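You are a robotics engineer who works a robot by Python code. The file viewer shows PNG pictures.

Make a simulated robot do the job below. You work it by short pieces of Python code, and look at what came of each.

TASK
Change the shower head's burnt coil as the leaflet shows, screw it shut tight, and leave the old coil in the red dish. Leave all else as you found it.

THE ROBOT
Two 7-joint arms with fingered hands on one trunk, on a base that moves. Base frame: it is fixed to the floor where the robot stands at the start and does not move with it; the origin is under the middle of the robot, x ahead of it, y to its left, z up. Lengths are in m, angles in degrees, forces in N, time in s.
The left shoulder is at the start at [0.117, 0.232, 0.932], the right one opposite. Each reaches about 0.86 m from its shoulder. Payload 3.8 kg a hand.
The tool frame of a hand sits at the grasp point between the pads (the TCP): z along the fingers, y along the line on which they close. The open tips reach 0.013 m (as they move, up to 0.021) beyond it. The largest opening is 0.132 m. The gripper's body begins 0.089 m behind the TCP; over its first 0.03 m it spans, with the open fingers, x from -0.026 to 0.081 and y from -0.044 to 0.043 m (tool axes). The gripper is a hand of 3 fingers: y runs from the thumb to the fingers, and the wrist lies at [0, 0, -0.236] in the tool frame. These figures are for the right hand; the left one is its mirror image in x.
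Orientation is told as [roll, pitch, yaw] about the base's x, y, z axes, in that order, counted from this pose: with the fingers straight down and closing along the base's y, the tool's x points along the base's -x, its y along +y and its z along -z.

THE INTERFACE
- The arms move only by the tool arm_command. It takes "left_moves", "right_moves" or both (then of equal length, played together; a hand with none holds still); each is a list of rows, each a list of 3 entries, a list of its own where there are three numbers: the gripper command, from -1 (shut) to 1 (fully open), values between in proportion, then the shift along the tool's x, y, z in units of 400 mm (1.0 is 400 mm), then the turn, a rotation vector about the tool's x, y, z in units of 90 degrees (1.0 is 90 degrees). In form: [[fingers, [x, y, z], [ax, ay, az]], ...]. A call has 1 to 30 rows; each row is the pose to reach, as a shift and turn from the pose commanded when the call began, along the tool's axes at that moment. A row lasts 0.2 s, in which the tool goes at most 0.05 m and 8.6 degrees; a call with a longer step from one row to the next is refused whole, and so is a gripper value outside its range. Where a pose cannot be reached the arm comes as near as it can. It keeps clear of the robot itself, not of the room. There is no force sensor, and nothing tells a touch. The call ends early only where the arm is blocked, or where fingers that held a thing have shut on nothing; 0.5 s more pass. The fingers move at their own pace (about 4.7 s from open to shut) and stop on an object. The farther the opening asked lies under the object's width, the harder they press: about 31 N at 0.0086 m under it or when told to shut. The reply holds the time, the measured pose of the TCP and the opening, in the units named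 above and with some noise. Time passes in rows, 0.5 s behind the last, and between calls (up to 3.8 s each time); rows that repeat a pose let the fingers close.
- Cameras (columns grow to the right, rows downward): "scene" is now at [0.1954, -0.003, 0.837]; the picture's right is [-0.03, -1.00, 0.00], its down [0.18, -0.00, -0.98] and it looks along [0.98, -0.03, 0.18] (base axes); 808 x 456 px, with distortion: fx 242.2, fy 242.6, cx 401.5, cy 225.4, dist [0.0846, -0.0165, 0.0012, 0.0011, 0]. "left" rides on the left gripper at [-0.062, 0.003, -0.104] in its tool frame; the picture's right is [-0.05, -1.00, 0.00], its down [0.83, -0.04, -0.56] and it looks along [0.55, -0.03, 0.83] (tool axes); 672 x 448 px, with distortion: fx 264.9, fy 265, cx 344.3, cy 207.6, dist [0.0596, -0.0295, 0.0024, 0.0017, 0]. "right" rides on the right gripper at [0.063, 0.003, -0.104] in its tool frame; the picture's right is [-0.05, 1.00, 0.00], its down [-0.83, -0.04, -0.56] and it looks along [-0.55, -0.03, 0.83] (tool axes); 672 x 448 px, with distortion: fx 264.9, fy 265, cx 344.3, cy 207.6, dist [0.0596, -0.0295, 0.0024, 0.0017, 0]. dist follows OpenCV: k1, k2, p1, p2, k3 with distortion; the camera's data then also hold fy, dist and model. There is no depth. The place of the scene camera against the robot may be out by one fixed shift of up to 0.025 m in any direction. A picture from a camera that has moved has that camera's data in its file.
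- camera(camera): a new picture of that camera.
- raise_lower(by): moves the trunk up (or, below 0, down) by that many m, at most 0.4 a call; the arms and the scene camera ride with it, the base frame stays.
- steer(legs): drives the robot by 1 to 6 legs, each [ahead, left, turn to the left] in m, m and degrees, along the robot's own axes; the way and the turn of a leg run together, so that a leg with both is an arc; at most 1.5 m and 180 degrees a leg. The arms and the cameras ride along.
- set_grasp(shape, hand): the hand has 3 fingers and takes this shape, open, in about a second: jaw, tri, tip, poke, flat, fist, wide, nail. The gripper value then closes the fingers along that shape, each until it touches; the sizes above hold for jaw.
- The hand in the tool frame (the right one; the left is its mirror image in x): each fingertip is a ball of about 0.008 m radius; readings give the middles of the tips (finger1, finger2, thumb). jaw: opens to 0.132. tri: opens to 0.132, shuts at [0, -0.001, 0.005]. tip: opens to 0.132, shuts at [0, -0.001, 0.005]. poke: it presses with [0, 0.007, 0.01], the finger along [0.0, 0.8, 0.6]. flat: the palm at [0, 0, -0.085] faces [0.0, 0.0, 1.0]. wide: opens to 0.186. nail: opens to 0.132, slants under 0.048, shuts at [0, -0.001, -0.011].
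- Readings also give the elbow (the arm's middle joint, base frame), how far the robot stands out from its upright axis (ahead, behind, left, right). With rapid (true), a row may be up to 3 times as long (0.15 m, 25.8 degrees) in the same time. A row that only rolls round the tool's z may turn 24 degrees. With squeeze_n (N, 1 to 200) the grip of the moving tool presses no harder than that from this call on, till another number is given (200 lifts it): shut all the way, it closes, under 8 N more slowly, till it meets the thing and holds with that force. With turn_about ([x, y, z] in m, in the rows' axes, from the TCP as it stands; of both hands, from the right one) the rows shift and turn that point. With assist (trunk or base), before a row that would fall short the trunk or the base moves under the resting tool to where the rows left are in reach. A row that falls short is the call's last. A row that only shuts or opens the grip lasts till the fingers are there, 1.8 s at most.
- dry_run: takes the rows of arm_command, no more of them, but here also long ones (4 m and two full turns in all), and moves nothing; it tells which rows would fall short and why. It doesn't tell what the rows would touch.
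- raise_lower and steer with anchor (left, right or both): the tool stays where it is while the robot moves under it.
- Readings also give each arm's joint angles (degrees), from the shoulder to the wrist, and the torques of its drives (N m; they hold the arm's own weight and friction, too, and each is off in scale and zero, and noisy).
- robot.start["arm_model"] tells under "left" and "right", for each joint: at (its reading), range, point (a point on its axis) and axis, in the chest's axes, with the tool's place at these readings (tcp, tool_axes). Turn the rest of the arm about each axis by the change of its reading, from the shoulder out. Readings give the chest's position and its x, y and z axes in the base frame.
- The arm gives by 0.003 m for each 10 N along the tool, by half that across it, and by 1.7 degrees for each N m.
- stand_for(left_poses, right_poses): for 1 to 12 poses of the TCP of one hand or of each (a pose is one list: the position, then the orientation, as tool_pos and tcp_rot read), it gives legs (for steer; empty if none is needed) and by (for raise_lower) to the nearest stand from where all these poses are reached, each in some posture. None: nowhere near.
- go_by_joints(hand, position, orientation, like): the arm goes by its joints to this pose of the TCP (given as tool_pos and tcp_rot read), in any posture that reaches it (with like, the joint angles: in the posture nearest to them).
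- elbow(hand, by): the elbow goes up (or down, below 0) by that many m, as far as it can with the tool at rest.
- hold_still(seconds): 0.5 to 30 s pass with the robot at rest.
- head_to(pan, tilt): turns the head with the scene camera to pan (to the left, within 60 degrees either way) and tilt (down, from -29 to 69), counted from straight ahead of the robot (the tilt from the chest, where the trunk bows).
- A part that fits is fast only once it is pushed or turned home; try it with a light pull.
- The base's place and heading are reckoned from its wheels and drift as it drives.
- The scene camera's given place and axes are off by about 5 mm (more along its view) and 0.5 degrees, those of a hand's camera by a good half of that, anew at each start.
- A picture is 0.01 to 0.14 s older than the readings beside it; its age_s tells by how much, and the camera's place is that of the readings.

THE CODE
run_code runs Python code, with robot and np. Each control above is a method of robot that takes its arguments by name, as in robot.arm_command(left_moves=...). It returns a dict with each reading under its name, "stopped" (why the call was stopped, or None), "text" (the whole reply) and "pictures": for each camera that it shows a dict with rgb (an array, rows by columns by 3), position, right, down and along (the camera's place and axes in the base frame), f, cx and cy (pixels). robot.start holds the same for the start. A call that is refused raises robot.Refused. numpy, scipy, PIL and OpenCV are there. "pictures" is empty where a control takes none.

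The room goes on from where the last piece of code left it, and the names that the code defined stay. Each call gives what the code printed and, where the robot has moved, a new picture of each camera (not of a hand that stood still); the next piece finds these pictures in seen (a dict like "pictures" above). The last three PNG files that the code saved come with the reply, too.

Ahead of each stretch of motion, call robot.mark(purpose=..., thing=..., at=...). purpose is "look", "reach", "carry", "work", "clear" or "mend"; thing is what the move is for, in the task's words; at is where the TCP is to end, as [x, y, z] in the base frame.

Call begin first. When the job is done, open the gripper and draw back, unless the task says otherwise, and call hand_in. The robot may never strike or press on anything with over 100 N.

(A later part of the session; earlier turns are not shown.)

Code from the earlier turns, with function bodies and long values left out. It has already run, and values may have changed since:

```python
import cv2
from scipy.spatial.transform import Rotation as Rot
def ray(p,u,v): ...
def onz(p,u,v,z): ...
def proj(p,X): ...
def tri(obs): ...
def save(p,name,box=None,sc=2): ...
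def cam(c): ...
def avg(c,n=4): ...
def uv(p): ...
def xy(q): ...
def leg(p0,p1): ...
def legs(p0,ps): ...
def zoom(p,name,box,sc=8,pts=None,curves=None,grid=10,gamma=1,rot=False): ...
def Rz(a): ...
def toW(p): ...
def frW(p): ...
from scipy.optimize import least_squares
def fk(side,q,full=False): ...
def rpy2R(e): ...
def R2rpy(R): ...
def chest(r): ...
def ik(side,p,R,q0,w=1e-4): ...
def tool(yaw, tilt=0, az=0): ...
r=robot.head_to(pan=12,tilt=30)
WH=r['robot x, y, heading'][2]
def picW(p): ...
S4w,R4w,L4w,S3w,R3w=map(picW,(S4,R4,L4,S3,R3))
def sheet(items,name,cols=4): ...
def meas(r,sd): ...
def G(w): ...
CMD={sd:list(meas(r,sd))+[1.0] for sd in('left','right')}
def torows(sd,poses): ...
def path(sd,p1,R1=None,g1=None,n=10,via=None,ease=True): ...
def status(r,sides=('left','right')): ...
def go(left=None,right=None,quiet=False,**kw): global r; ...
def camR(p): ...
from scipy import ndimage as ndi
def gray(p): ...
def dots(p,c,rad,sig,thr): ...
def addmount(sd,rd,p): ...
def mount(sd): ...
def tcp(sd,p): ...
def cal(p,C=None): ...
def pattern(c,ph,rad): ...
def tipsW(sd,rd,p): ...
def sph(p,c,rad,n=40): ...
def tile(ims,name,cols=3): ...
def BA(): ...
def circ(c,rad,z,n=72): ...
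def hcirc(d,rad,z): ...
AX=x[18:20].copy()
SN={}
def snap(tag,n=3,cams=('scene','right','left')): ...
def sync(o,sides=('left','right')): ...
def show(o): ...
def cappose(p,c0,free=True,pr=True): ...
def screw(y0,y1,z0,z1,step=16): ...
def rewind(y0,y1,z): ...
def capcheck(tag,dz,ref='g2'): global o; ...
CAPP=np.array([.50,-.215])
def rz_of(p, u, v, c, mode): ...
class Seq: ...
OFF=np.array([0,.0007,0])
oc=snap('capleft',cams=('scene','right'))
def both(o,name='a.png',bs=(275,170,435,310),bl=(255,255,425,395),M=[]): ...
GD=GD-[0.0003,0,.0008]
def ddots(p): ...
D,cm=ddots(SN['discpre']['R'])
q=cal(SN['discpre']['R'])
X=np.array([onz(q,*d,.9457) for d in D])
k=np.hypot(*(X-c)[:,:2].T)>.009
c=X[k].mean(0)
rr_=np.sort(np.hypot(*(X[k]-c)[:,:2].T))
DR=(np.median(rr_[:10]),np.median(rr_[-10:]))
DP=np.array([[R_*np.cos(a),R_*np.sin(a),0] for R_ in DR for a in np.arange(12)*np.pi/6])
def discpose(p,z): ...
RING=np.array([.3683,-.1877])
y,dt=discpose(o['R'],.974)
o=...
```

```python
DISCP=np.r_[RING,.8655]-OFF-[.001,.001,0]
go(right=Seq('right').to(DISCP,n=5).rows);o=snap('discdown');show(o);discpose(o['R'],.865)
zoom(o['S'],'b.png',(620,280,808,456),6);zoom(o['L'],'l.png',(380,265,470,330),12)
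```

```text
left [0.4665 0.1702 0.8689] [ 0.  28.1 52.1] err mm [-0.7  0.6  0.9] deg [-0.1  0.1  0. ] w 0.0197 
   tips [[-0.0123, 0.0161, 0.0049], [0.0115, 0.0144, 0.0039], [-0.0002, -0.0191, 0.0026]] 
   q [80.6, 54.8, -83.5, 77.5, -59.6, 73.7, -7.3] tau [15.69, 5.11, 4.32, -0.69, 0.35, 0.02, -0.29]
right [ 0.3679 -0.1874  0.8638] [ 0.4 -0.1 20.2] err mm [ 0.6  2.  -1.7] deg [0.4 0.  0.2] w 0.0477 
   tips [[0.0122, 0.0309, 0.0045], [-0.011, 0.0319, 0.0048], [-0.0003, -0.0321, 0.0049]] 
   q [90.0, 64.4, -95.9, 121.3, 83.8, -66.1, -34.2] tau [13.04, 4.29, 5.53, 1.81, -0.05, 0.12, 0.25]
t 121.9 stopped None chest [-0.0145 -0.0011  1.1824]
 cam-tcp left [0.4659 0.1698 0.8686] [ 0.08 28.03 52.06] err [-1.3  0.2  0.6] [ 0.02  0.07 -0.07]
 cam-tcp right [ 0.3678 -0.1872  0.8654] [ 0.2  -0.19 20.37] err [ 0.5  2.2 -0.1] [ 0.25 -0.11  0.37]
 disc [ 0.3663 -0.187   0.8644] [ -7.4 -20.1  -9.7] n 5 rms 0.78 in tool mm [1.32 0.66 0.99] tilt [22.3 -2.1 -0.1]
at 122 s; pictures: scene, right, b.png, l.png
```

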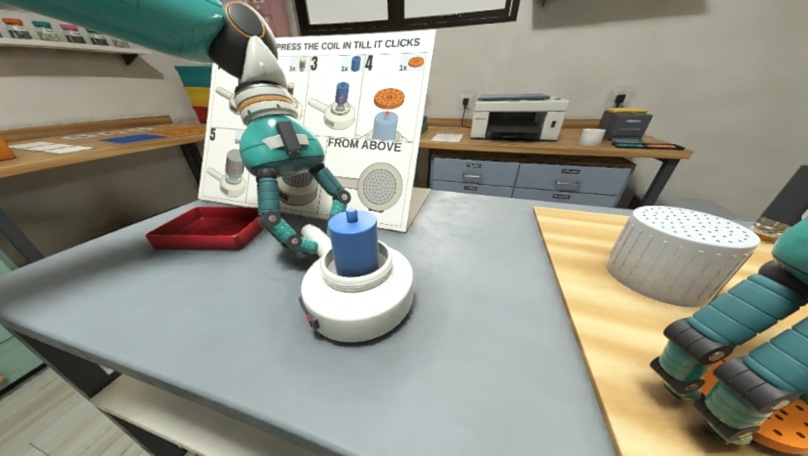

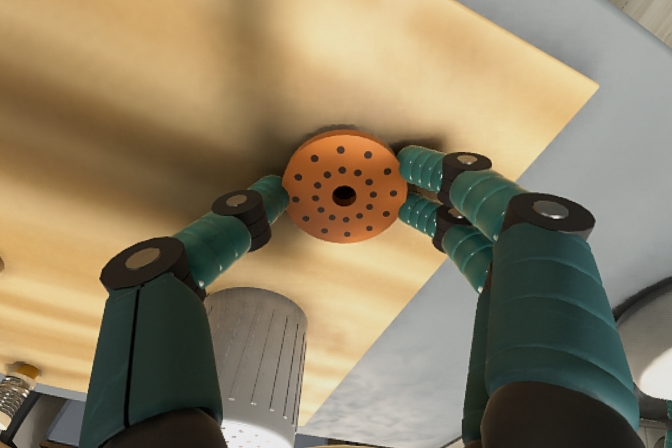

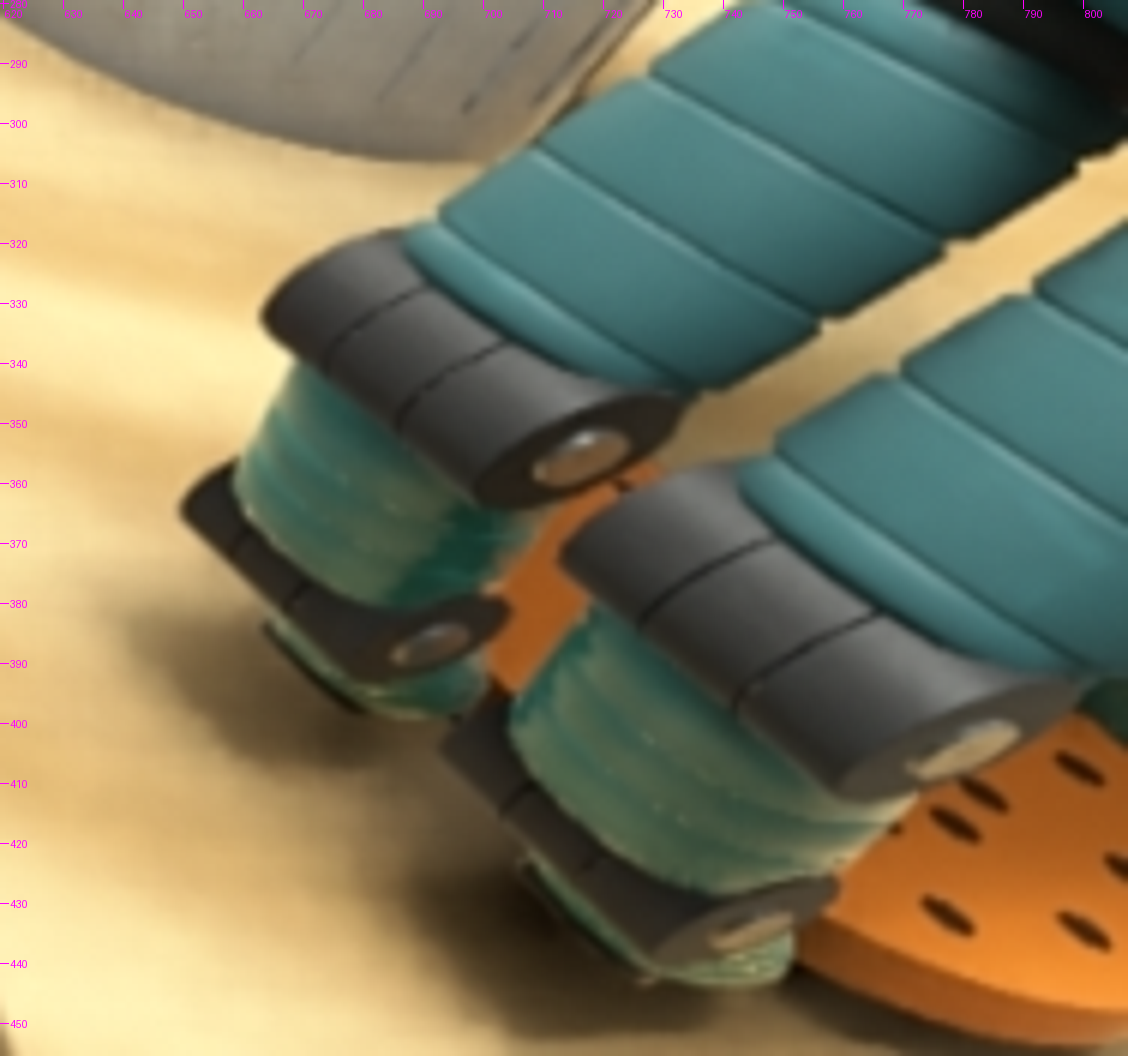

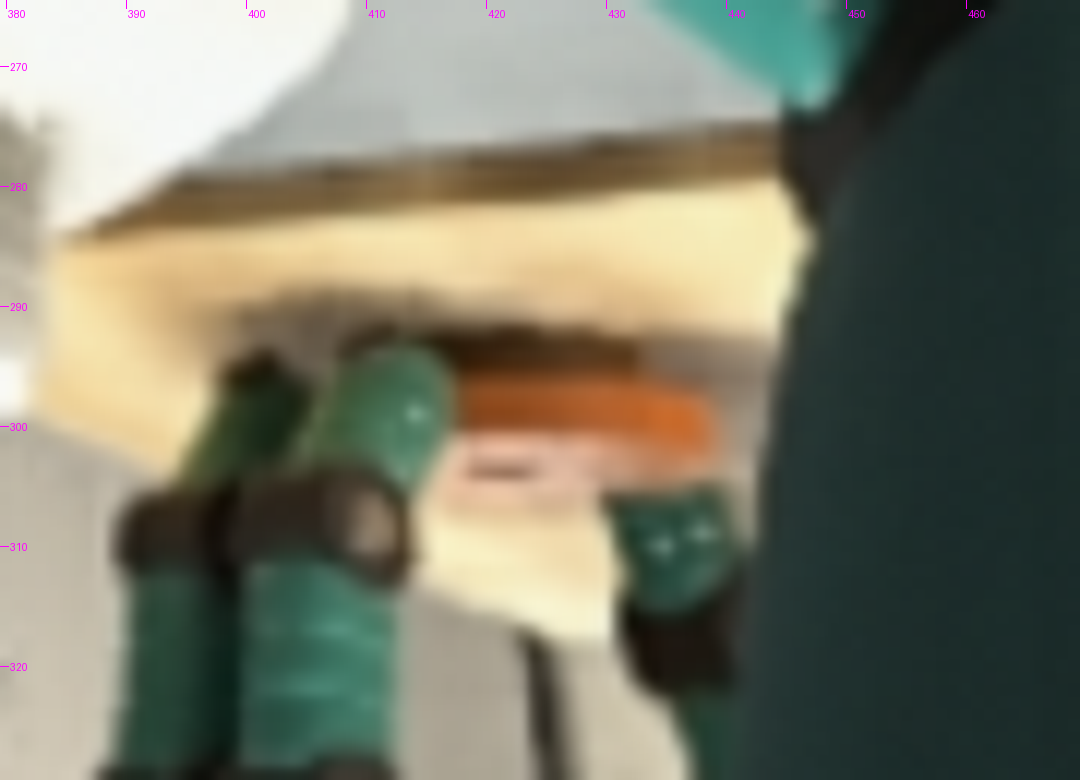

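```python
def discpose(p,c0):
    q=cal(p);im=p['rgb'].astype(float);sig=2.6*.118/np.linalg.norm(q['position']-c0)
    l=ndi.gaussian_laplace(np.log(im[...,0]+5),sig)*sig**2
    m=np.zeros(l.shape,np.uint8);cv2.fillPoly(m,[proj(q,circ(c0,.027,c0[2])).round().astype(np.int32)],1)
    ys,xs=np.nonzero((l==ndi.maximum_filter(l,5))&(l>.3)&(m>0))
    D=np.array([(x+.5*(l[y,x-1]-l[y,x+1])/(l[y,x-1]-2*l[y,x]+l[y,x+1]),y+.5*(l[y-1,x]-l[y+1,x])/(l[y-1,x]-2*l[y,x]+l[y+1,x])) for y,x in zip(ys,xs)])
    mod=lambda y:proj(q,DP@(Rot.from_rotvec(np.radians([y[4],y[5],0])).as_matrix()@Rz(y[3])).T+y[:3])
    cand=[np.r_[c0+[dx,dy,0],ph,0,0] for dx in np.arange(-4,5)*.001 for dy in np.arange(-4,5)*.001 for ph in range(0,30,4)]
    y=min(cand,key=lambda y:np.minimum(np.linalg.norm(mod(y)[:,None]-D[None],axis=2).min(1),6).mean())
    for th in(6,4,2,1.2):
        dd=np.linalg.norm(mod(y)[:,None]-D[None],axis=2);j=dd.argmin(1);ok=dd.min(1)<th
        y=least_squares(lambda y:(mod(y)[ok]-D[j[ok]]).ravel(),y,x_scale=[.001]*3+[1]*3,loss='soft_l1').x
    t,R=tcp('right',p)
    print(' disc',y[:3],y[3:].round(1),'n',ok.sum(),'rms',np.std(mod(y)[ok]-D[j[ok]]).round(2),'in tool mm',(R.T@(y[:3]-t)*1e3).round(2),'tilt',(R.T@np.r_[y[4:],0]).round(1));return y,R.T@(y[:3]-t)
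discpose(o['R'],np.r_[RING,.865])
robot.mark(purpose='clear',thing="the orange disc",at=list(frW(DISCP+[0,0,.03])))
go(right=Seq('right').grip(G(.072)).by([0,0,.03],n=3,ease=False).rows,quiet=True)
oc=snap('discleft',cams=('scene','right'));discpose(oc['R'],np.r_[RING,.865])
GS=np.r_[AX,.930]-OFF
robot.mark(purpose='reach',thing="the blue sleeve",at=list(frW(GS)))
go(right=Seq('right').to(GS+[0,0,.008],g=G(.066),n=15,via=[np.r_[RING,1.0],np.r_[AX+[0,.01],1.06],np.r_[AX,1.0]]).to(GS,n=3).rows,quiet=True)
o=snap('sleevepre');show(o)
go(right=Seq('right').grip(-1,2).rows,squeeze_n=14)
o=snap('sleevegrip');show(o);both(o)
tile([zoom(SN[k]['R'],None,(260,60,430,240),4.5) for k in('sleevepre','sleevegrip')],'r.png',2)
```

```text
disc [ 0.3692 -0.1858  0.865 ] [21.3 -0.4  0.1] n 24 rms 0.06 in tool mm [-1.81  0.77  0.34] tilt [ 0.3  0.2 -0. ]
 disc [ 0.3684 -0.1862  0.8643] [21.2 -0.4  0.2] n 24 rms 0.05 in tool mm [-0.29  0.65 29.51] tilt [0.3 0.3 0. ]
 cam-tcp left [0.4659 0.1698 0.8686] [ 0.08 28.04 52.07] err [-1.3  0.3  0.6] [ 0.01  0.08 -0.07]
 cam-tcp right [0.404  0.0916 0.9304] [ 0.17 -0.08 20.42] err [-1.9  1.6  0.4] [ 0.19 -0.01  0.42]
left [0.4665 0.1701 0.8689] [ 0.  28.1 52.1] err mm [-0.7  0.5  0.9] deg [-0.1  0.1  0. ] w 0.0197 
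   tips [[-0.0123, 0.0161, 0.0049], [0.0115, 0.0144, 0.0039], [-0.0002, -0.0191, 0.0026]] 
   q [80.8, 55.0, -83.4, 77.8, -59.7, 73.7, -7.1] tau [15.51, 5.81, 4.07, -0.61, 0.35, 0.04, -0.24]
right [0.4057 0.0903 0.9311] [ 0.2 -0.1 20.4] err mm [-0.2  0.3  1.1] deg [ 0.2 -0.   0.4] w 0.0361 
   tips [[0.0124, 0.0244, 0.0056], [-0.0121, 0.0272, 0.005], [0.0001, -0.0252, 0.0038]] 
   q [106.4, 19.8, -89.4, 84.6, 100.3, -74.6, -26.1] tau [16.37, 4.77, 6.21, -0.22, 0.0, 0.06, 0.18]
t 130.1 stopped None chest [-0.0137 -0.0011  1.1818]
 cam-tcp left [0.4659 0.1698 0.8687] [ 0.07 28.04 52.06] err [-1.3  0.3  0.7] [ 0.    0.08 -0.07]
 cam-tcp right [0.4039 0.0916 0.9305] [ 0.18 -0.09 20.43] err [-1.9  1.6  0.5] [ 0.2  -0.02  0.43]
at 130 s; pictures: scene, right, a.png, r.png
```

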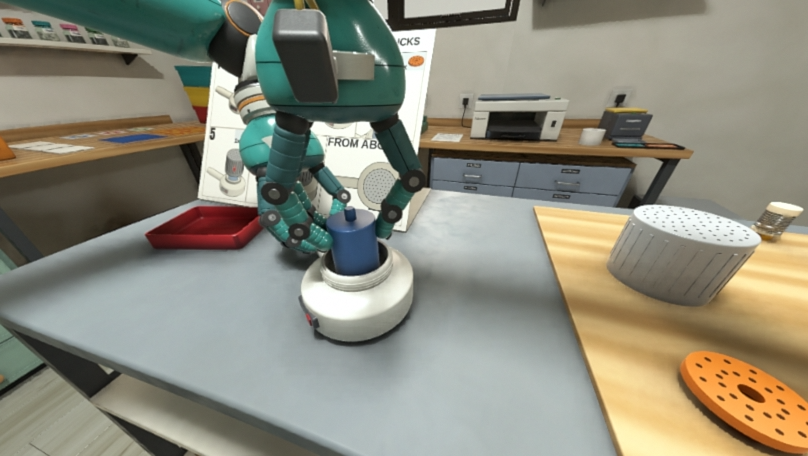

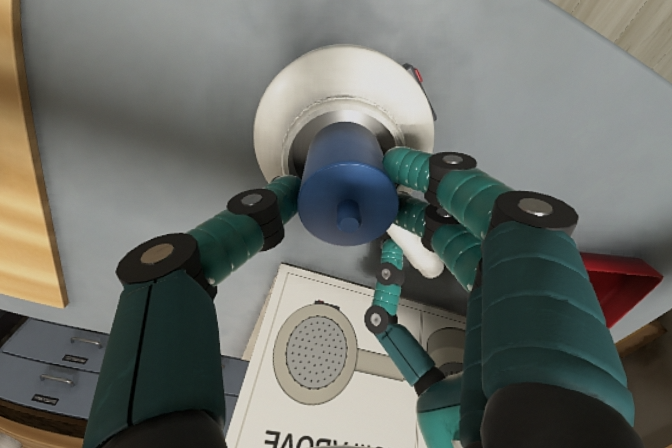

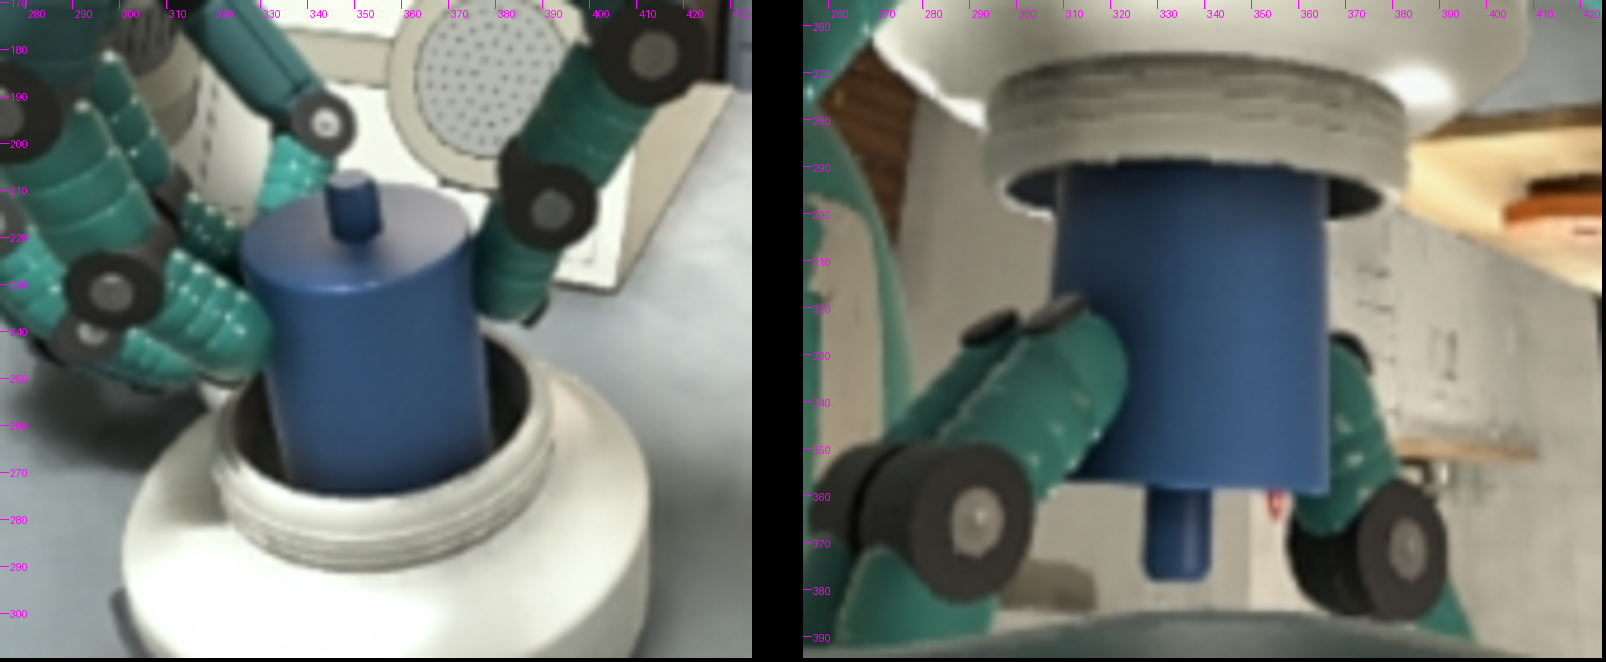

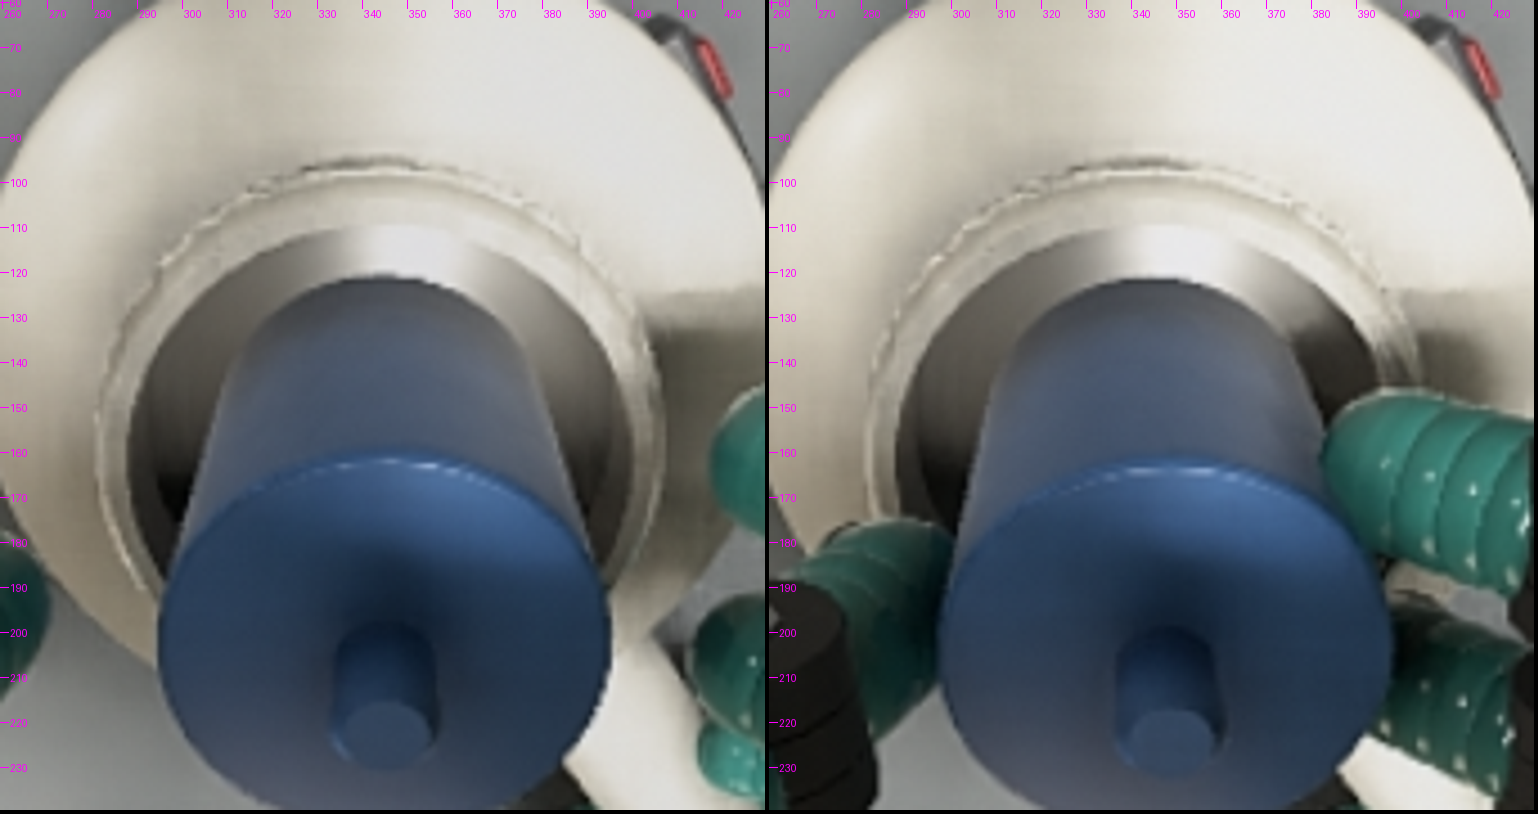

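```python
SLP=np.array([.50,-.06])
robot.mark(purpose='carry',thing="the blue sleeve",at=list(frW(np.r_[SLP,.888])))
go(right=Seq('right').by([0,0,.07],n=11).rows);o=snap('sleeveup');show(o)
both(o,bs=(275,110,435,310));zoom(o['R'],'r.png',(250,30,440,260),5)
```

```text
left [0.4664 0.1701 0.8689] [ 0.  28.1 52.1] err mm [-0.8  0.5  0.9] deg [-0.1  0.1  0. ] w 0.0197 
   tips [[-0.0123, 0.0161, 0.0049], [0.0115, 0.0144, 0.0039], [-0.0002, -0.0191, 0.0026]] 
   q [80.6, 54.8, -83.4, 77.5, -59.6, 73.7, -7.3] tau [15.97, 5.66, 3.95, -0.21, 0.34, 0.04, -0.25]
right [0.4054 0.0916 1.0006] [ 0.3 -0.1 20.4] err mm [-0.4  1.7  0.6] deg [0.3 0.  0.4] w 0.0361 
   tips [[0.0117, 0.0267, 0.0051], [-0.0121, 0.0272, 0.005], [0.0001, -0.0252, 0.0038]] 
   q [111.7, 22.4, -84.8, 84.1, 105.7, -80.5, -27.7] tau [16.77, 4.59, 6.3, -0.75, -0.01, -0.06, 0.2]
t 132.6 stopped None chest [-0.0145 -0.0011  1.1823]
 cam-tcp left [0.4659 0.1699 0.8686] [ 0.08 28.06 52.07] err [-1.3  0.3  0.6] [-0.    0.1  -0.07]
 cam-tcp right [0.405  0.0922 1.0012] [ 0.24 -0.14 20.34] err [-0.9  2.2  1.2] [ 0.27 -0.05  0.34]
at 133 s; pictures: scene, right, a.png, r.png
```

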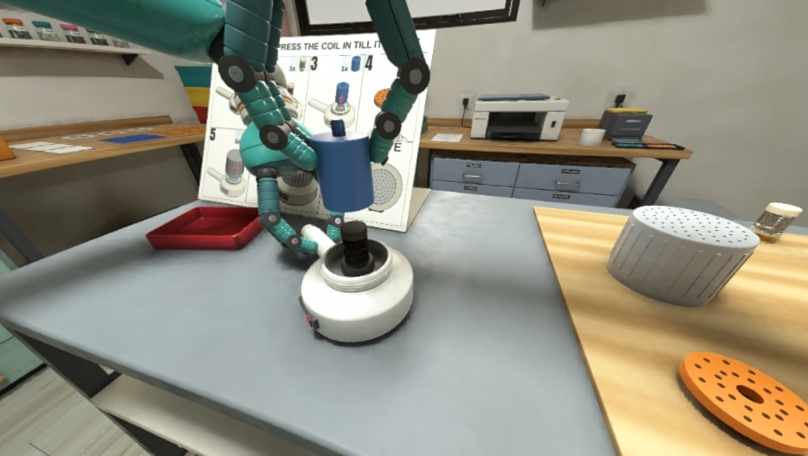

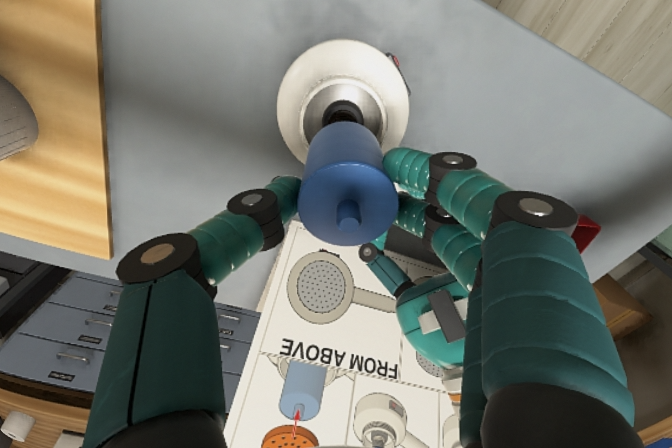

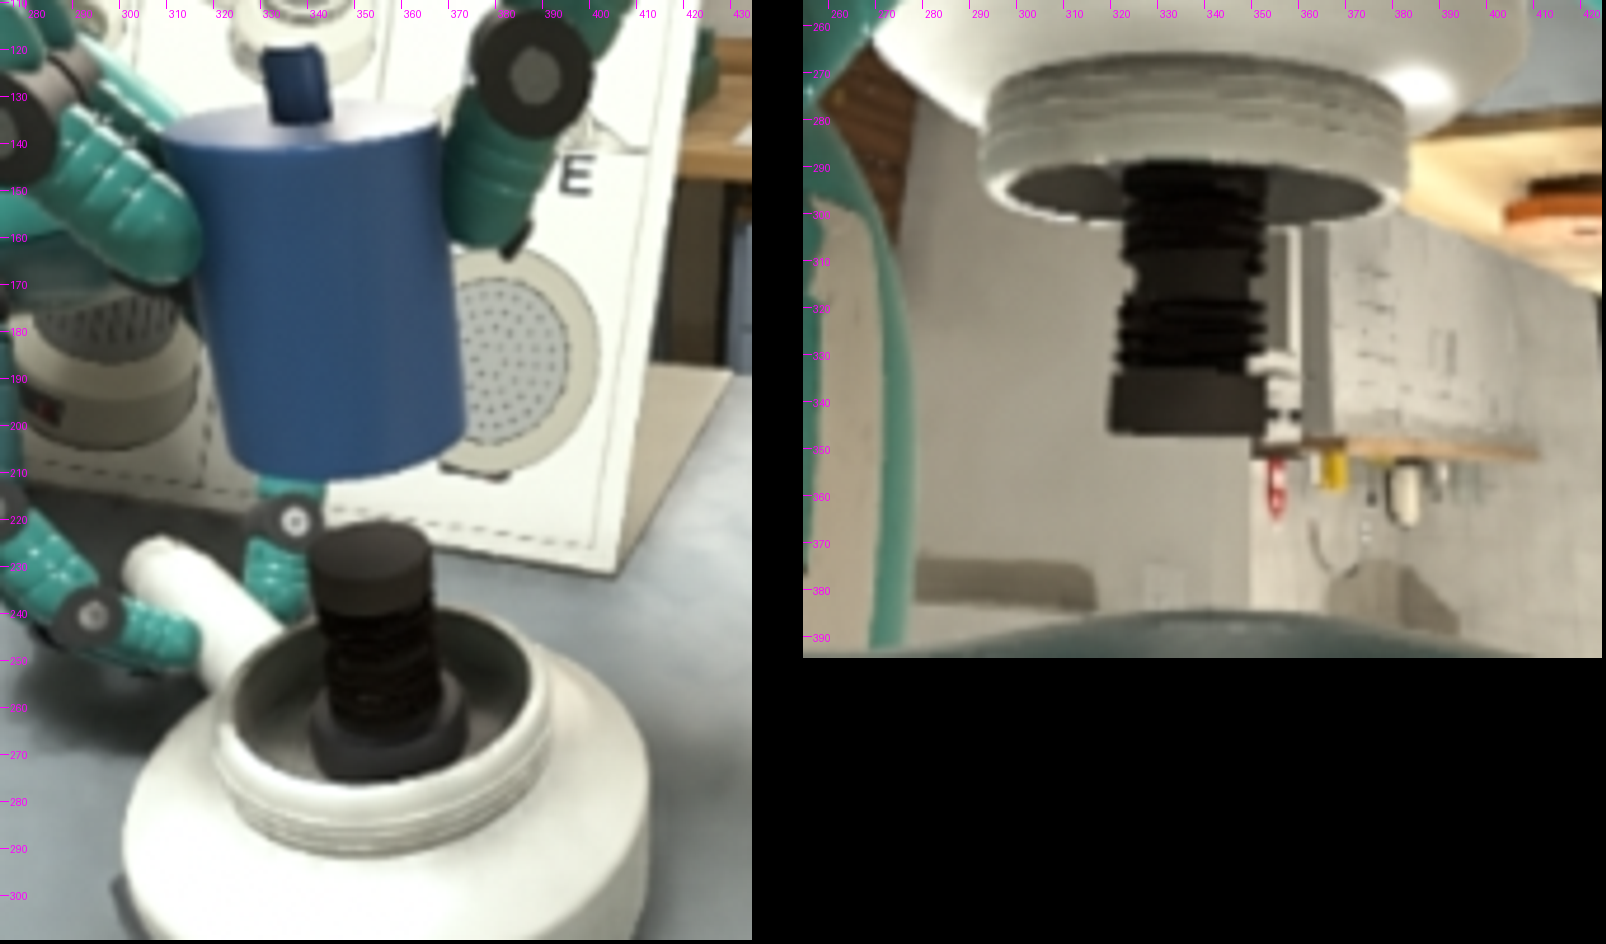

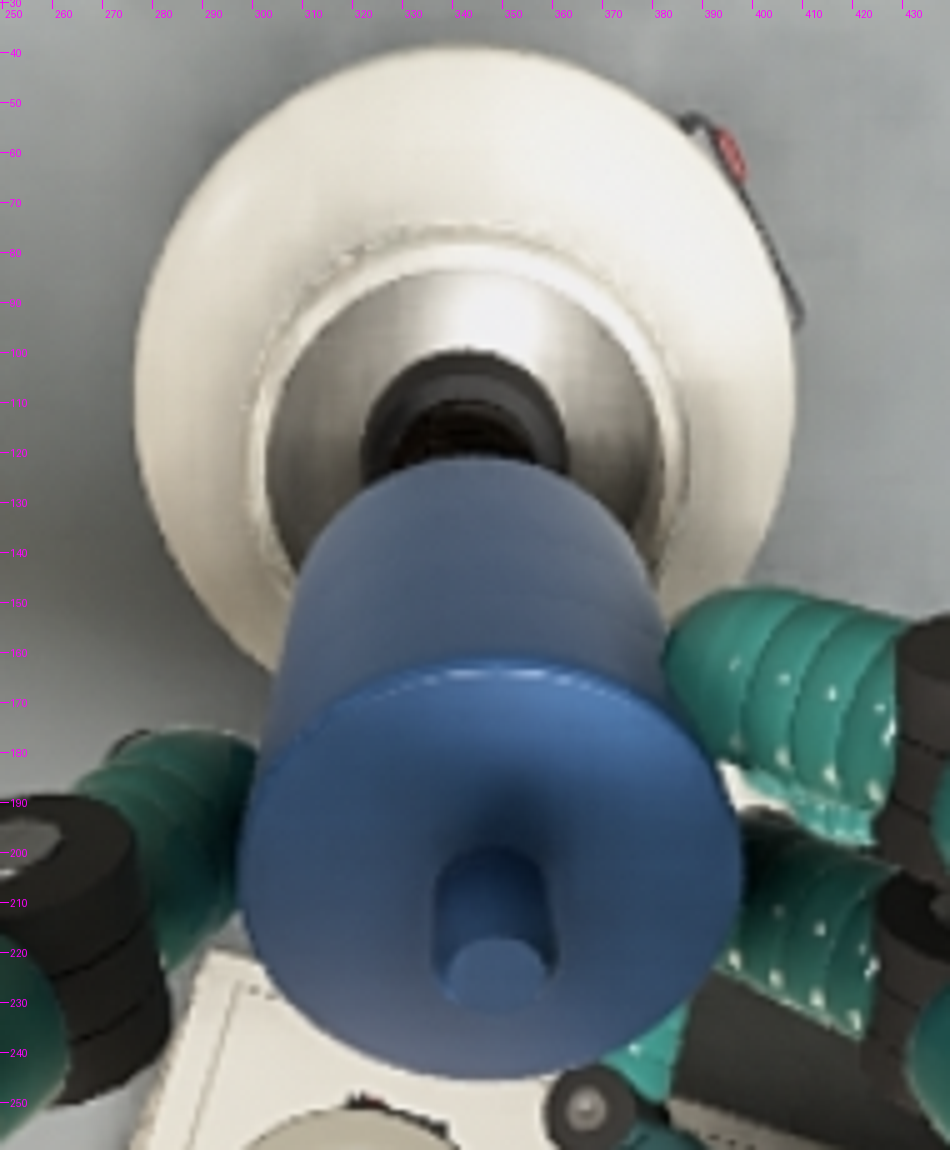

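```python
Lp=o['L'];Sp=o['S'];c=AX+[0,.0015]
print('sleeve',rz_of(Sp,347,212,c,.0212),rz_of(Sp,338,141.7,c,.0212),[rz_of(Sp,*q,AX,'sil') for q in[(323.3,206),(373.7,200),(309,140),(368,135)]])
print('coil',rz_of(Lp,336,347,AX,.0115),rz_of(Lp,336,333,AX,.0115),rz_of(Lp,319.8,341,AX,'sil'),rz_of(Lp,353.2,341,AX,'sil'),rz_of(Sp,353,220.3,AX,-.0115),rz_of(Sp,340,230,AX,'sil'),rz_of(Sp,366.7,228,AX,'sil'))
print('socket',rz_of(Sp,340,267,AX,'sil'),rz_of(Sp,374,264,AX,'sil'))
SLP=np.array([.565,-.055])
robot.mark(purpose='carry',thing="the blue sleeve",at=list(frW(np.r_[SLP,.892])))
go(right=Seq('right').to(np.r_[SLP,.905],n=14,via=[[.47,-.03,1.01],np.r_[SLP,.99]]).rows);o=snap('sleeveover');show(o)
zoom(o['S'],'a.png',(440,150,580,280),8,curves=[proj(cal(o['S']),circ(SLP+[0,.002],.0212,z)) for z in(.8425,)])
```

```text
sleeve (-0.0032, 0.9567) (-0.0026, 1.009) [(-0.0228, 0.9557), (0.0192, 0.9564), (-0.0237, 1.0075), (0.0185, 1.0092)]
coil (0.0009, 0.9325) (0.0012, 0.9245) (0.0122, 0.929) (-0.0109, 0.9285) (-0.0004, 0.9318) (-0.0127, 0.9301) (0.011, 0.9287)
socket (-0.0179, 0.8895) (0.0151, 0.8864)
left [0.4665 0.1701 0.8689] [ 0.  28.1 52.1] err mm [-0.7  0.5  0.9] deg [-0.1  0.1  0. ] w 0.0197 
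   tips [[-0.0123, 0.0161, 0.0049], [0.0115, 0.0144, 0.0039], [-0.0002, -0.0191, 0.0026]] 
   q [80.6, 54.8, -83.5, 77.5, -59.6, 73.7, -7.3] tau [15.78, 5.2, 3.92, -0.49, 0.37, 0.19, -0.28]
right [ 0.5655 -0.0542  0.9043] [ 0.2 -0.1 20.4] err mm [ 0.5  0.8 -0.7] deg [ 0.2 -0.   0.4] w 0.0355 
   tips [[0.0116, 0.0256, 0.0053], [-0.011, 0.0258, 0.0051], [-0.0011, -0.026, 0.0042]] 
   q [97.1, 27.8, -89.7, 58.4, 100.9, -76.9, -61.6] tau [19.48, 4.92, 5.21, -0.48, -0.05, 0.08, 0.21]
t 135.9 stopped None chest [-0.0145 -0.0011  1.1823]
 cam-tcp left [0.466  0.1699 0.8686] [ 0.04 28.04 52.05] err [-1.3  0.3  0.6] [-0.01  0.06 -0.07]
 cam-tcp right [ 0.5647 -0.0526  0.9039] [ 0.26 -0.04 20.43] err [-0.3  2.4 -1.1] [0.26 0.05 0.43]
at 136 s; pictures: scene, right, a.png
```

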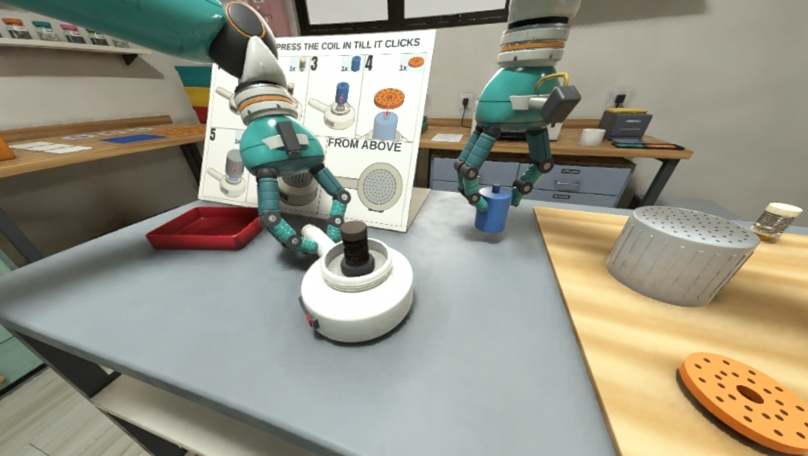

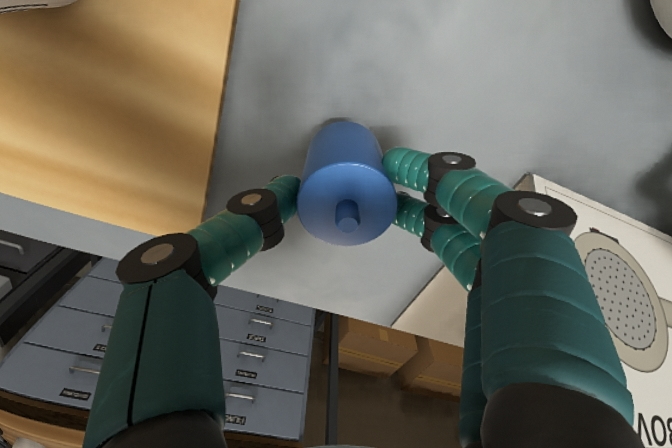

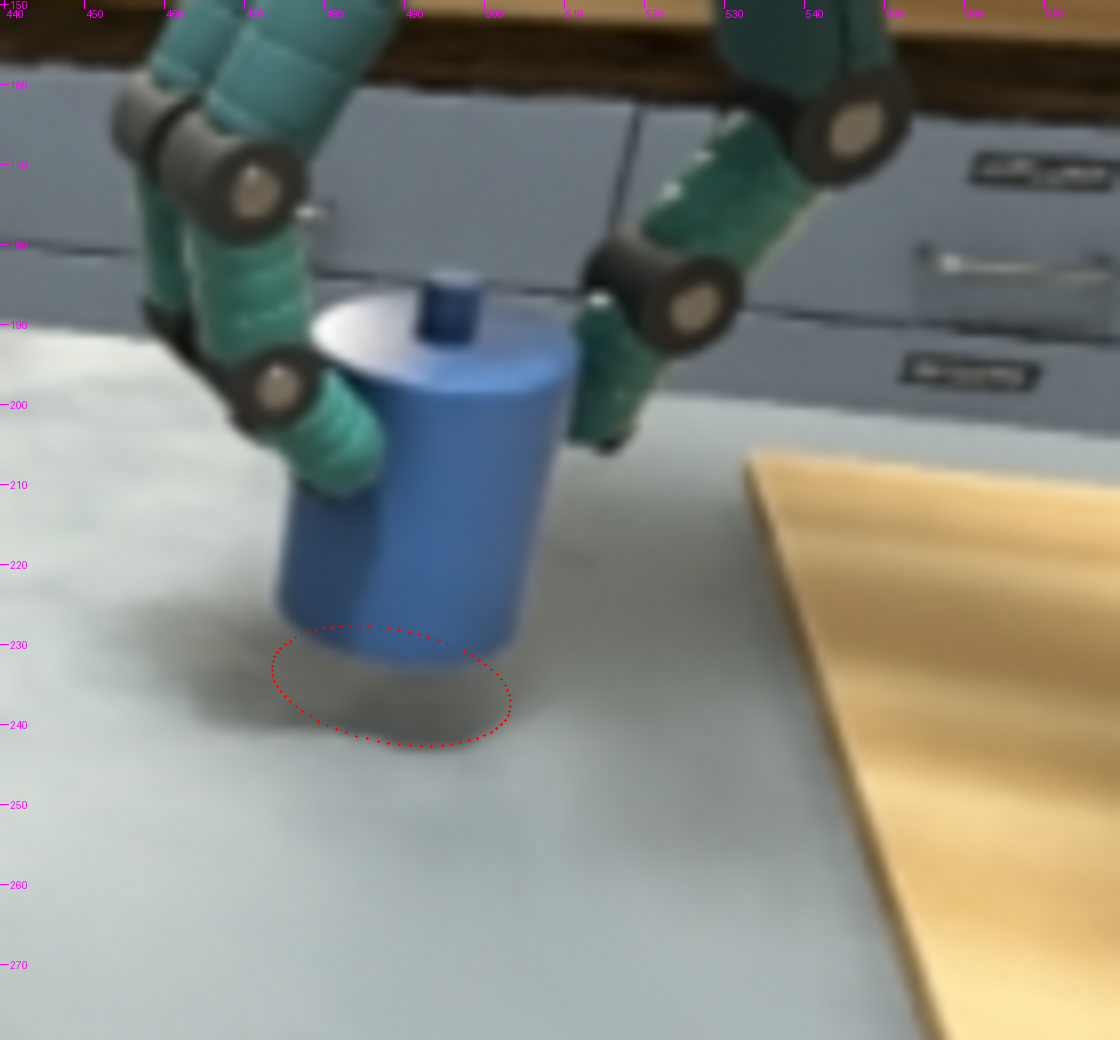

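```python
SLG=np.r_[SLP,.8862]
go(right=Seq('right').to(SLG,n=5).rows);o=snap('sleevedown');show(o)
zoom(o['S'],'a.png',(440,150,580,280),8,curves=[proj(cal(o['S']),circ(SLP+[0,.002],.0212,z)) for z in(.8425,)])
AX2=np.array([.4058,.0915]);OFF=np.array([0,.0012,0])
RB=tool(105,45,-75);GB=np.r_[AX2,.863]-.0047*RB[:,2]-OFF
sq=Seq('right').grip(G(.066)).by([0,0,.04],n=3,ease=False).to(GB-.055*RB[:,2]+[0,0,.012],RB,1,n=16,via=[[.54,-.06,.99],[.44,-.02,.97]]).to(GB,n=6)
print(robot.dry_run(right_moves=torows('right',sq.rows))['text'])
cp,cR=chest(r);CPl=toW(cp);CRl=Rz(-WH)@cR
q=np.array(r['right_joint angles'])
for i,(p,R,g) in enumerate(sq.rows):
    q,e,el=ik('right',p,R,q)
    if i%3==1:print(p,q,e,el,'tips',(p+R@[0,.075,.005]).round(3),(p+R@[0,-.075,.005]).round(3),'cam',(p+R@[.1,0,-.12]).round(3))
for q in[(571,122),(644,109),(650,111),(636,155),(566,166)]:print(onz(cal(R4w),*q,.865))
print([onz(cal(S4w),*q,.865) for q in[(146,234),(197,206),(270,208),(236,236)]])
```

```text
left [0.4665 0.1701 0.8689] [ 0.  28.1 52.1] err mm [-0.7  0.5  0.9] deg [-0.1  0.1  0. ] w 0.0197 
   tips [[-0.0123, 0.0161, 0.0049], [0.0115, 0.0144, 0.0039], [-0.0002, -0.0191, 0.0026]] 
   q [80.6, 54.8, -83.4, 77.5, -59.6, 73.7, -7.3] tau [15.72, 5.57, 4.23, -0.45, 0.36, 0.09, -0.23]
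right [ 0.5659 -0.0533  0.8847] [ 0.3 -0.1 20.4] err mm [ 0.9  1.7 -1.5] deg [0.3 0.  0.4] w 0.0355 
   tips [[0.0116, 0.0256, 0.0053], [-0.011, 0.0258, 0.0051], [-0.0011, -0.026, 0.0042]] 
   q [95.5, 26.7, -89.8, 57.0, 99.9, -75.7, -62.1] tau [19.56, 4.81, 5.31, -0.04, -0.08, 0.16, 0.15]
t 137.1 stopped None chest [-0.0144 -0.0011  1.1823]
 cam-tcp left [0.4657 0.1704 0.8691] [ 0.   28.17 52.15] err [-1.5  0.8  1.1] [-0.14  0.11  0.05]
 cam-tcp right [ 0.5649 -0.0526  0.8849] [ 0.18 -0.07 20.34] err [-0.1  2.4 -1.3] [ 0.19 -0.    0.34]
every row is in reach
right fingertips at the last pose, as now bent (base frame): [[-4.327, -0.314, 0.854], [-4.339, -0.326, 0.871], [-4.365, -0.28, 0.864]]
[ 0.565  -0.055   0.8995] [ 97.  28. -90.  58. 100. -77. -61.] 0.0 [ 0.35 -0.26  1.2 ] tips [0.539 0.015 0.895] [ 0.591 -0.125  0.895] cam [ 0.471 -0.089  1.02 ]
[ 0.5619 -0.0554  0.9329] [ 99.  31. -88.  63. 101. -78. -62.] 0.0 [ 0.35 -0.27  1.22] tips [0.533 0.014 0.929] [ 0.591 -0.124  0.926] cam [ 0.468 -0.098  1.05 ]
[ 0.5418 -0.0526  0.9551] [ 98.  40. -85.  77. 101. -72. -71.] 0.0 [ 0.34 -0.32  1.23] tips [0.497 0.008 0.958] [ 0.587 -0.112  0.943] cam [ 0.455 -0.13   1.059]
[ 0.5047 -0.0384  0.966 ] [ 93.  48. -80.  91. 101. -64. -84.] 0.0 [ 0.32 -0.37  1.22] tips [0.444 0.005 0.973] [ 0.566 -0.079  0.95 ] cam [ 0.44  -0.155  1.047]
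[ 0.4621 -0.0114  0.9581] [  86.   51.  -75.   99.  103.  -56. -103.] 0.0 [ 0.31 -0.39  1.19] tips [0.39  0.009 0.964] [ 0.534 -0.027  0.943] cam [ 0.434 -0.156  1.011]
[0.4306 0.0221 0.9373] [  79.   48.  -72.   99.  107.  -52. -124.] 0.0 [ 0.31 -0.39  1.15] tips [0.355 0.021 0.939] [0.505 0.03  0.928] cam [ 0.442 -0.131  0.966]
[0.4167 0.0495 0.9172] [  74.   43.  -69.   95.  110.  -53. -142.] 0.0 [ 0.31 -0.37  1.11] tips [0.343 0.034 0.914] [0.488 0.072 0.914] cam [ 0.457 -0.101  0.931]
[0.4117 0.0683 0.8918] [  73.   39.  -72.   93.  108.  -50. -142.] 0.0 [ 0.32 -0.35  1.1 ] tips [0.338 0.052 0.888] [0.483 0.091 0.888] cam [ 0.452 -0.082  0.906]
[0.4067 0.0871 0.8663] [  72.   35.  -73.   90.  106.  -48. -142.] 0.0 [ 0.32 -0.34  1.09] tips [0.333 0.071 0.863] [0.478 0.11  0.863] cam [ 0.447 -0.063  0.88 ]
[0.4496 0.2691 0.865 ]
[0.4322 0.3855 0.865 ]
[0.436 0.398 0.865]
[0.5188 0.4161 0.865 ]
[0.536  0.2946 0.865 ]
[array([0.4393, 0.3984, 0.865 ]), array([0.5233, 0.4138, 0.865 ]), array([0.5406, 0.2972, 0.865 ]), array([0.4568, 0.2834, 0.865 ])]
at 137 s; pictures: scene, right, a.png
```

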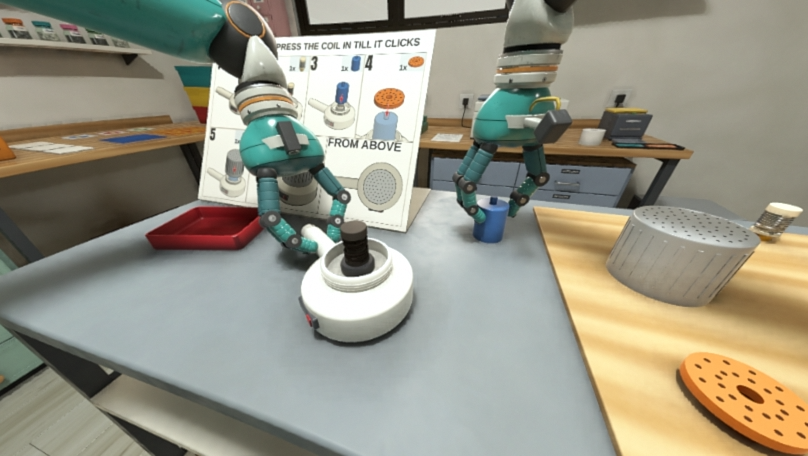

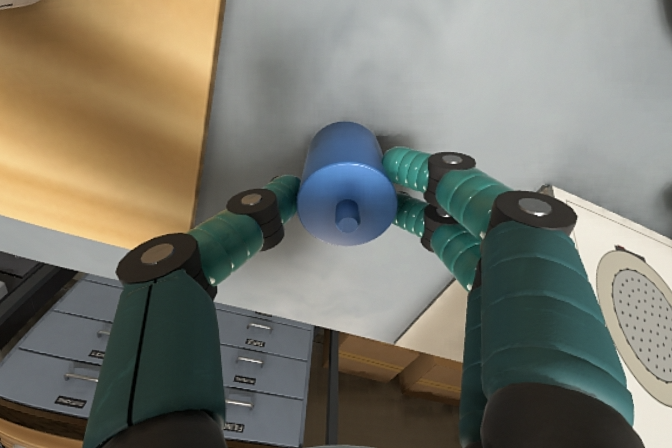

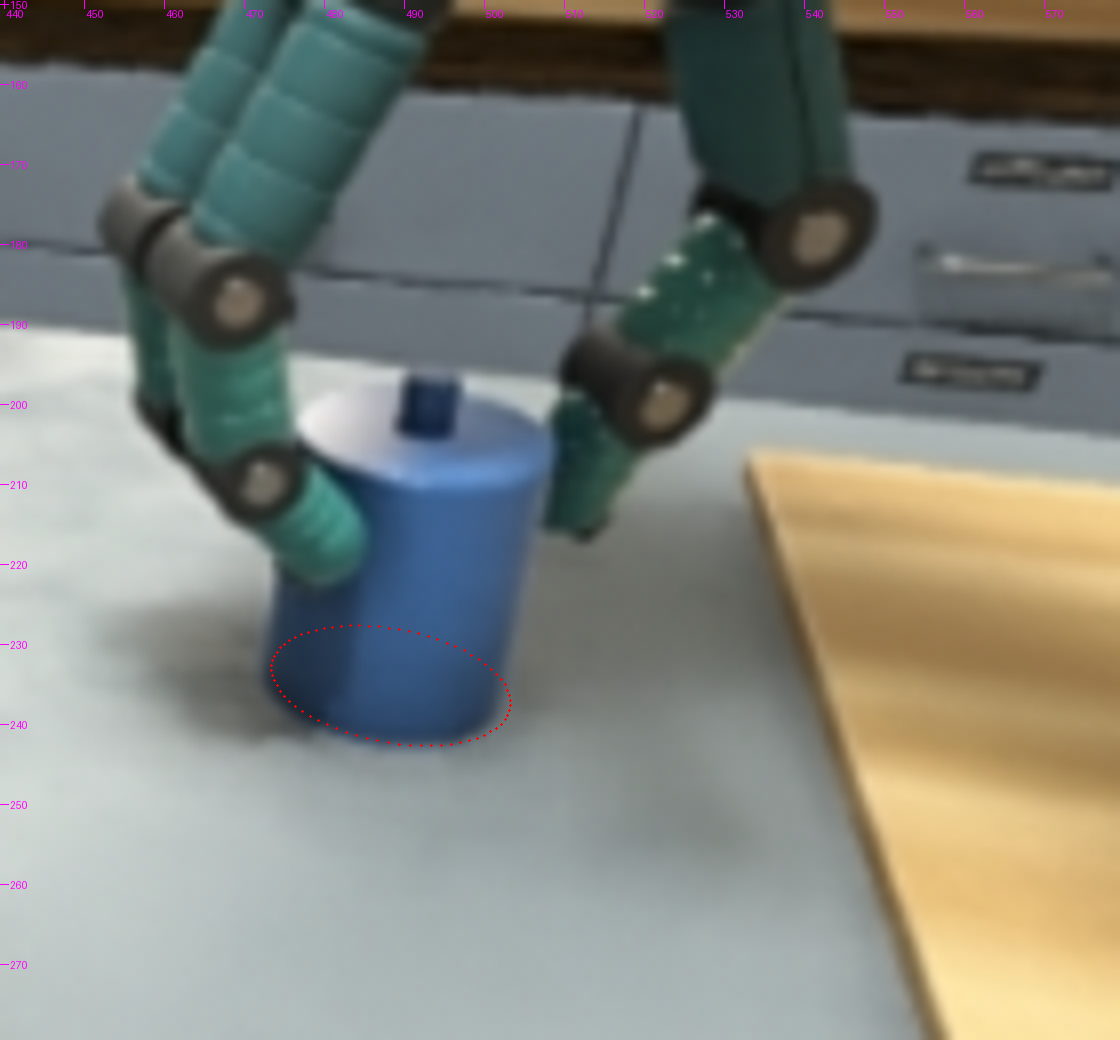

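```python
robot.mark(purpose='clear',thing="the blue sleeve",at=list(frW(SLG+[0,0,.04])))
go(right=Seq('right').by([0,0,-.001]).grip(G(.066)).by([0,0,.041],n=3,ease=False).rows,quiet=True)
oc=snap('sleeveleft',cams=('scene','right'))
robot.mark(purpose='reach',thing="the shower head's body",at=list(frW(GB)))
sq=Seq('right').to(GB-.055*RB[:,2]+[0,0,.012],RB,1,n=16,via=[[.54,-.06,.99],[.44,-.02,.97]]).to(GB,n=7)
go(right=sq.rows,squeeze_n=200);o=snap('bodypre');show(o);both(o,bs=(265,190,475,390),bl=(230,200,460,400))
```

```text
left [0.4665 0.1702 0.869 ] [ 0.  28.1 52.1] err mm [-0.7  0.6  1. ] deg [-0.1  0.1  0. ] w 0.0197 
   tips [[-0.0123, 0.0161, 0.0049], [0.0115, 0.0144, 0.0039], [-0.0002, -0.0191, 0.0026]] 
   q [80.7, 54.9, -83.4, 77.6, -59.7, 73.7, -7.2] tau [15.35, 4.91, 4.25, -0.86, 0.34, 0.04, -0.31]
right [0.4066 0.0888 0.8672] [  0.2 -45.3 104.9] err mm [-0.   1.7  0.9] deg [0.3 0.2 0. ] w 0.1318 
   tips [[0.0124, 0.074, 0.0045], [-0.0126, 0.0743, 0.0049], [-0.0009, -0.0759, 0.0044]] 
   q [71.6, 35.3, -72.4, 89.9, 105.7, -48.7, -141.7] tau [15.82, 3.77, 6.21, 2.87, 0.39, 0.54, 0.19]
t 144.8 stopped None chest [-0.0141 -0.0011  1.1821]
 cam-tcp left [0.4657 0.1704 0.8692] [-0.   28.16 52.15] err [-1.5  0.9  1.2] [-0.13  0.1   0.05]
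 cam-tcp right [0.4063 0.0889 0.8671] [  0.03 -45.24 104.94] err [-0.3  1.8  0.8] [ 0.23  0.08 -0.04]
at 145 s; pictures: scene, right
```

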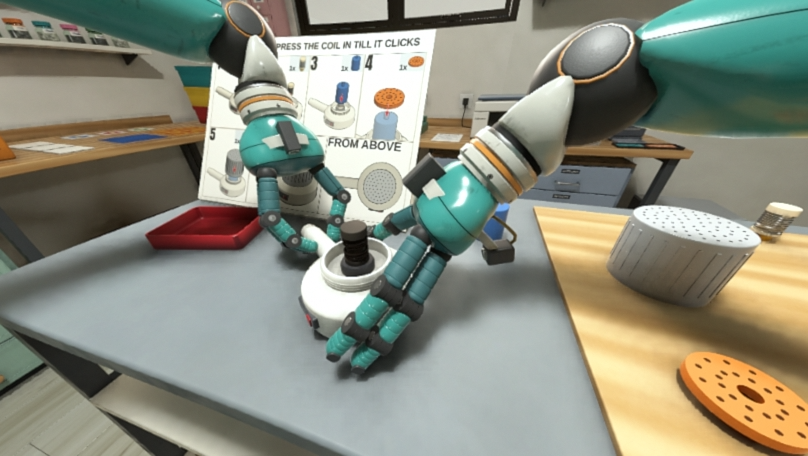

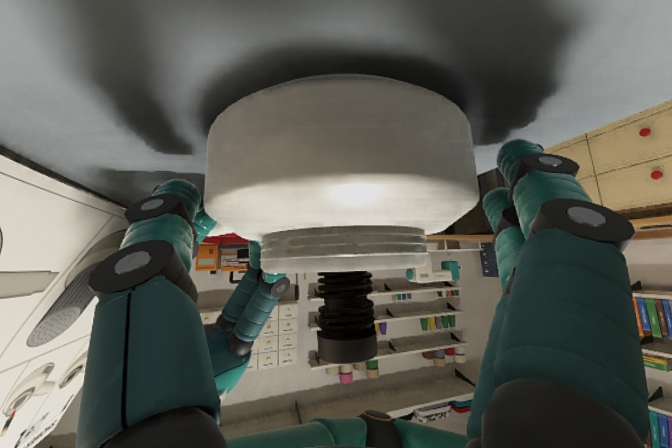

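```python
go(right=Seq('right').by([0,-.0005,-.001]).grip(-1,2).rows);o=snap('bodygrip');show(o)
t,R=tcp('right',o['R']);q=cal(o['S'])
for px in[(404,183),(418,193),(430,153),(443,170)]:
    d=ray(q,*px);X=q['position']+d*((t-q['position'])@R[:,1])/(d@R[:,1]);print(R.T@(X-t),np.linalg.norm(X[:2]-AX2),X[2])
zoom(o['S'],'a.png',(270,140,480,390),5);save(o['L'],'l.png')
```

```text
left [0.4662 0.17   0.8689] [ 0.  28.1 52.1] err mm [-1.   0.4  0.9] deg [-0.1  0.1  0. ] w 0.0197 
   tips [[-0.0123, 0.0161, 0.0049], [0.0115, 0.0144, 0.0039], [-0.0002, -0.0191, 0.0026]] 
   q [80.7, 54.9, -83.4, 77.7, -59.6, 73.7, -7.2] tau [15.9, 5.78, 4.25, -1.23, 0.22, -0.23, -0.25]
right [0.4054 0.0877 0.8648] [  0.1 -45.3 105.2] err mm [-1.3  1.1 -0.5] deg [0.3 0.1 0.3] w 0.0993 
   tips [[0.0118, 0.0581, 0.0042], [-0.0114, 0.0581, 0.004], [0.0009, -0.0607, 0.0034]] 
   q [71.4, 35.2, -72.4, 89.6, 105.8, -48.9, -142.3] tau [15.81, 2.66, 7.11, 2.93, 0.55, 0.33, 0.12]
t 147.1 stopped None chest [-0.0142 -0.0012  1.1821]
 cam-tcp left [0.4655 0.1703 0.8691] [ 0.03 28.19 52.19] err [-1.8  0.7  1.1] [-0.13  0.14  0.08]
 cam-tcp right [0.4048 0.0872 0.8655] [  0.08 -45.28 105.11] err [-1.9  0.6  0.1] [0.25 0.12 0.16]
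[-0.046 -0.    -0.105] 0.046063279247503336 0.972018586620834
[-0.0312 -0.     -0.1069] 0.05790430106232552 0.9628732343111683
[-0.0486  0.     -0.1359] 0.06623713401566216 0.9956663333751625
[-0.031  -0.     -0.1344] 0.0775165671217791 0.9820439236644722
at 147 s; pictures: scene, right, a.png, l.png
```

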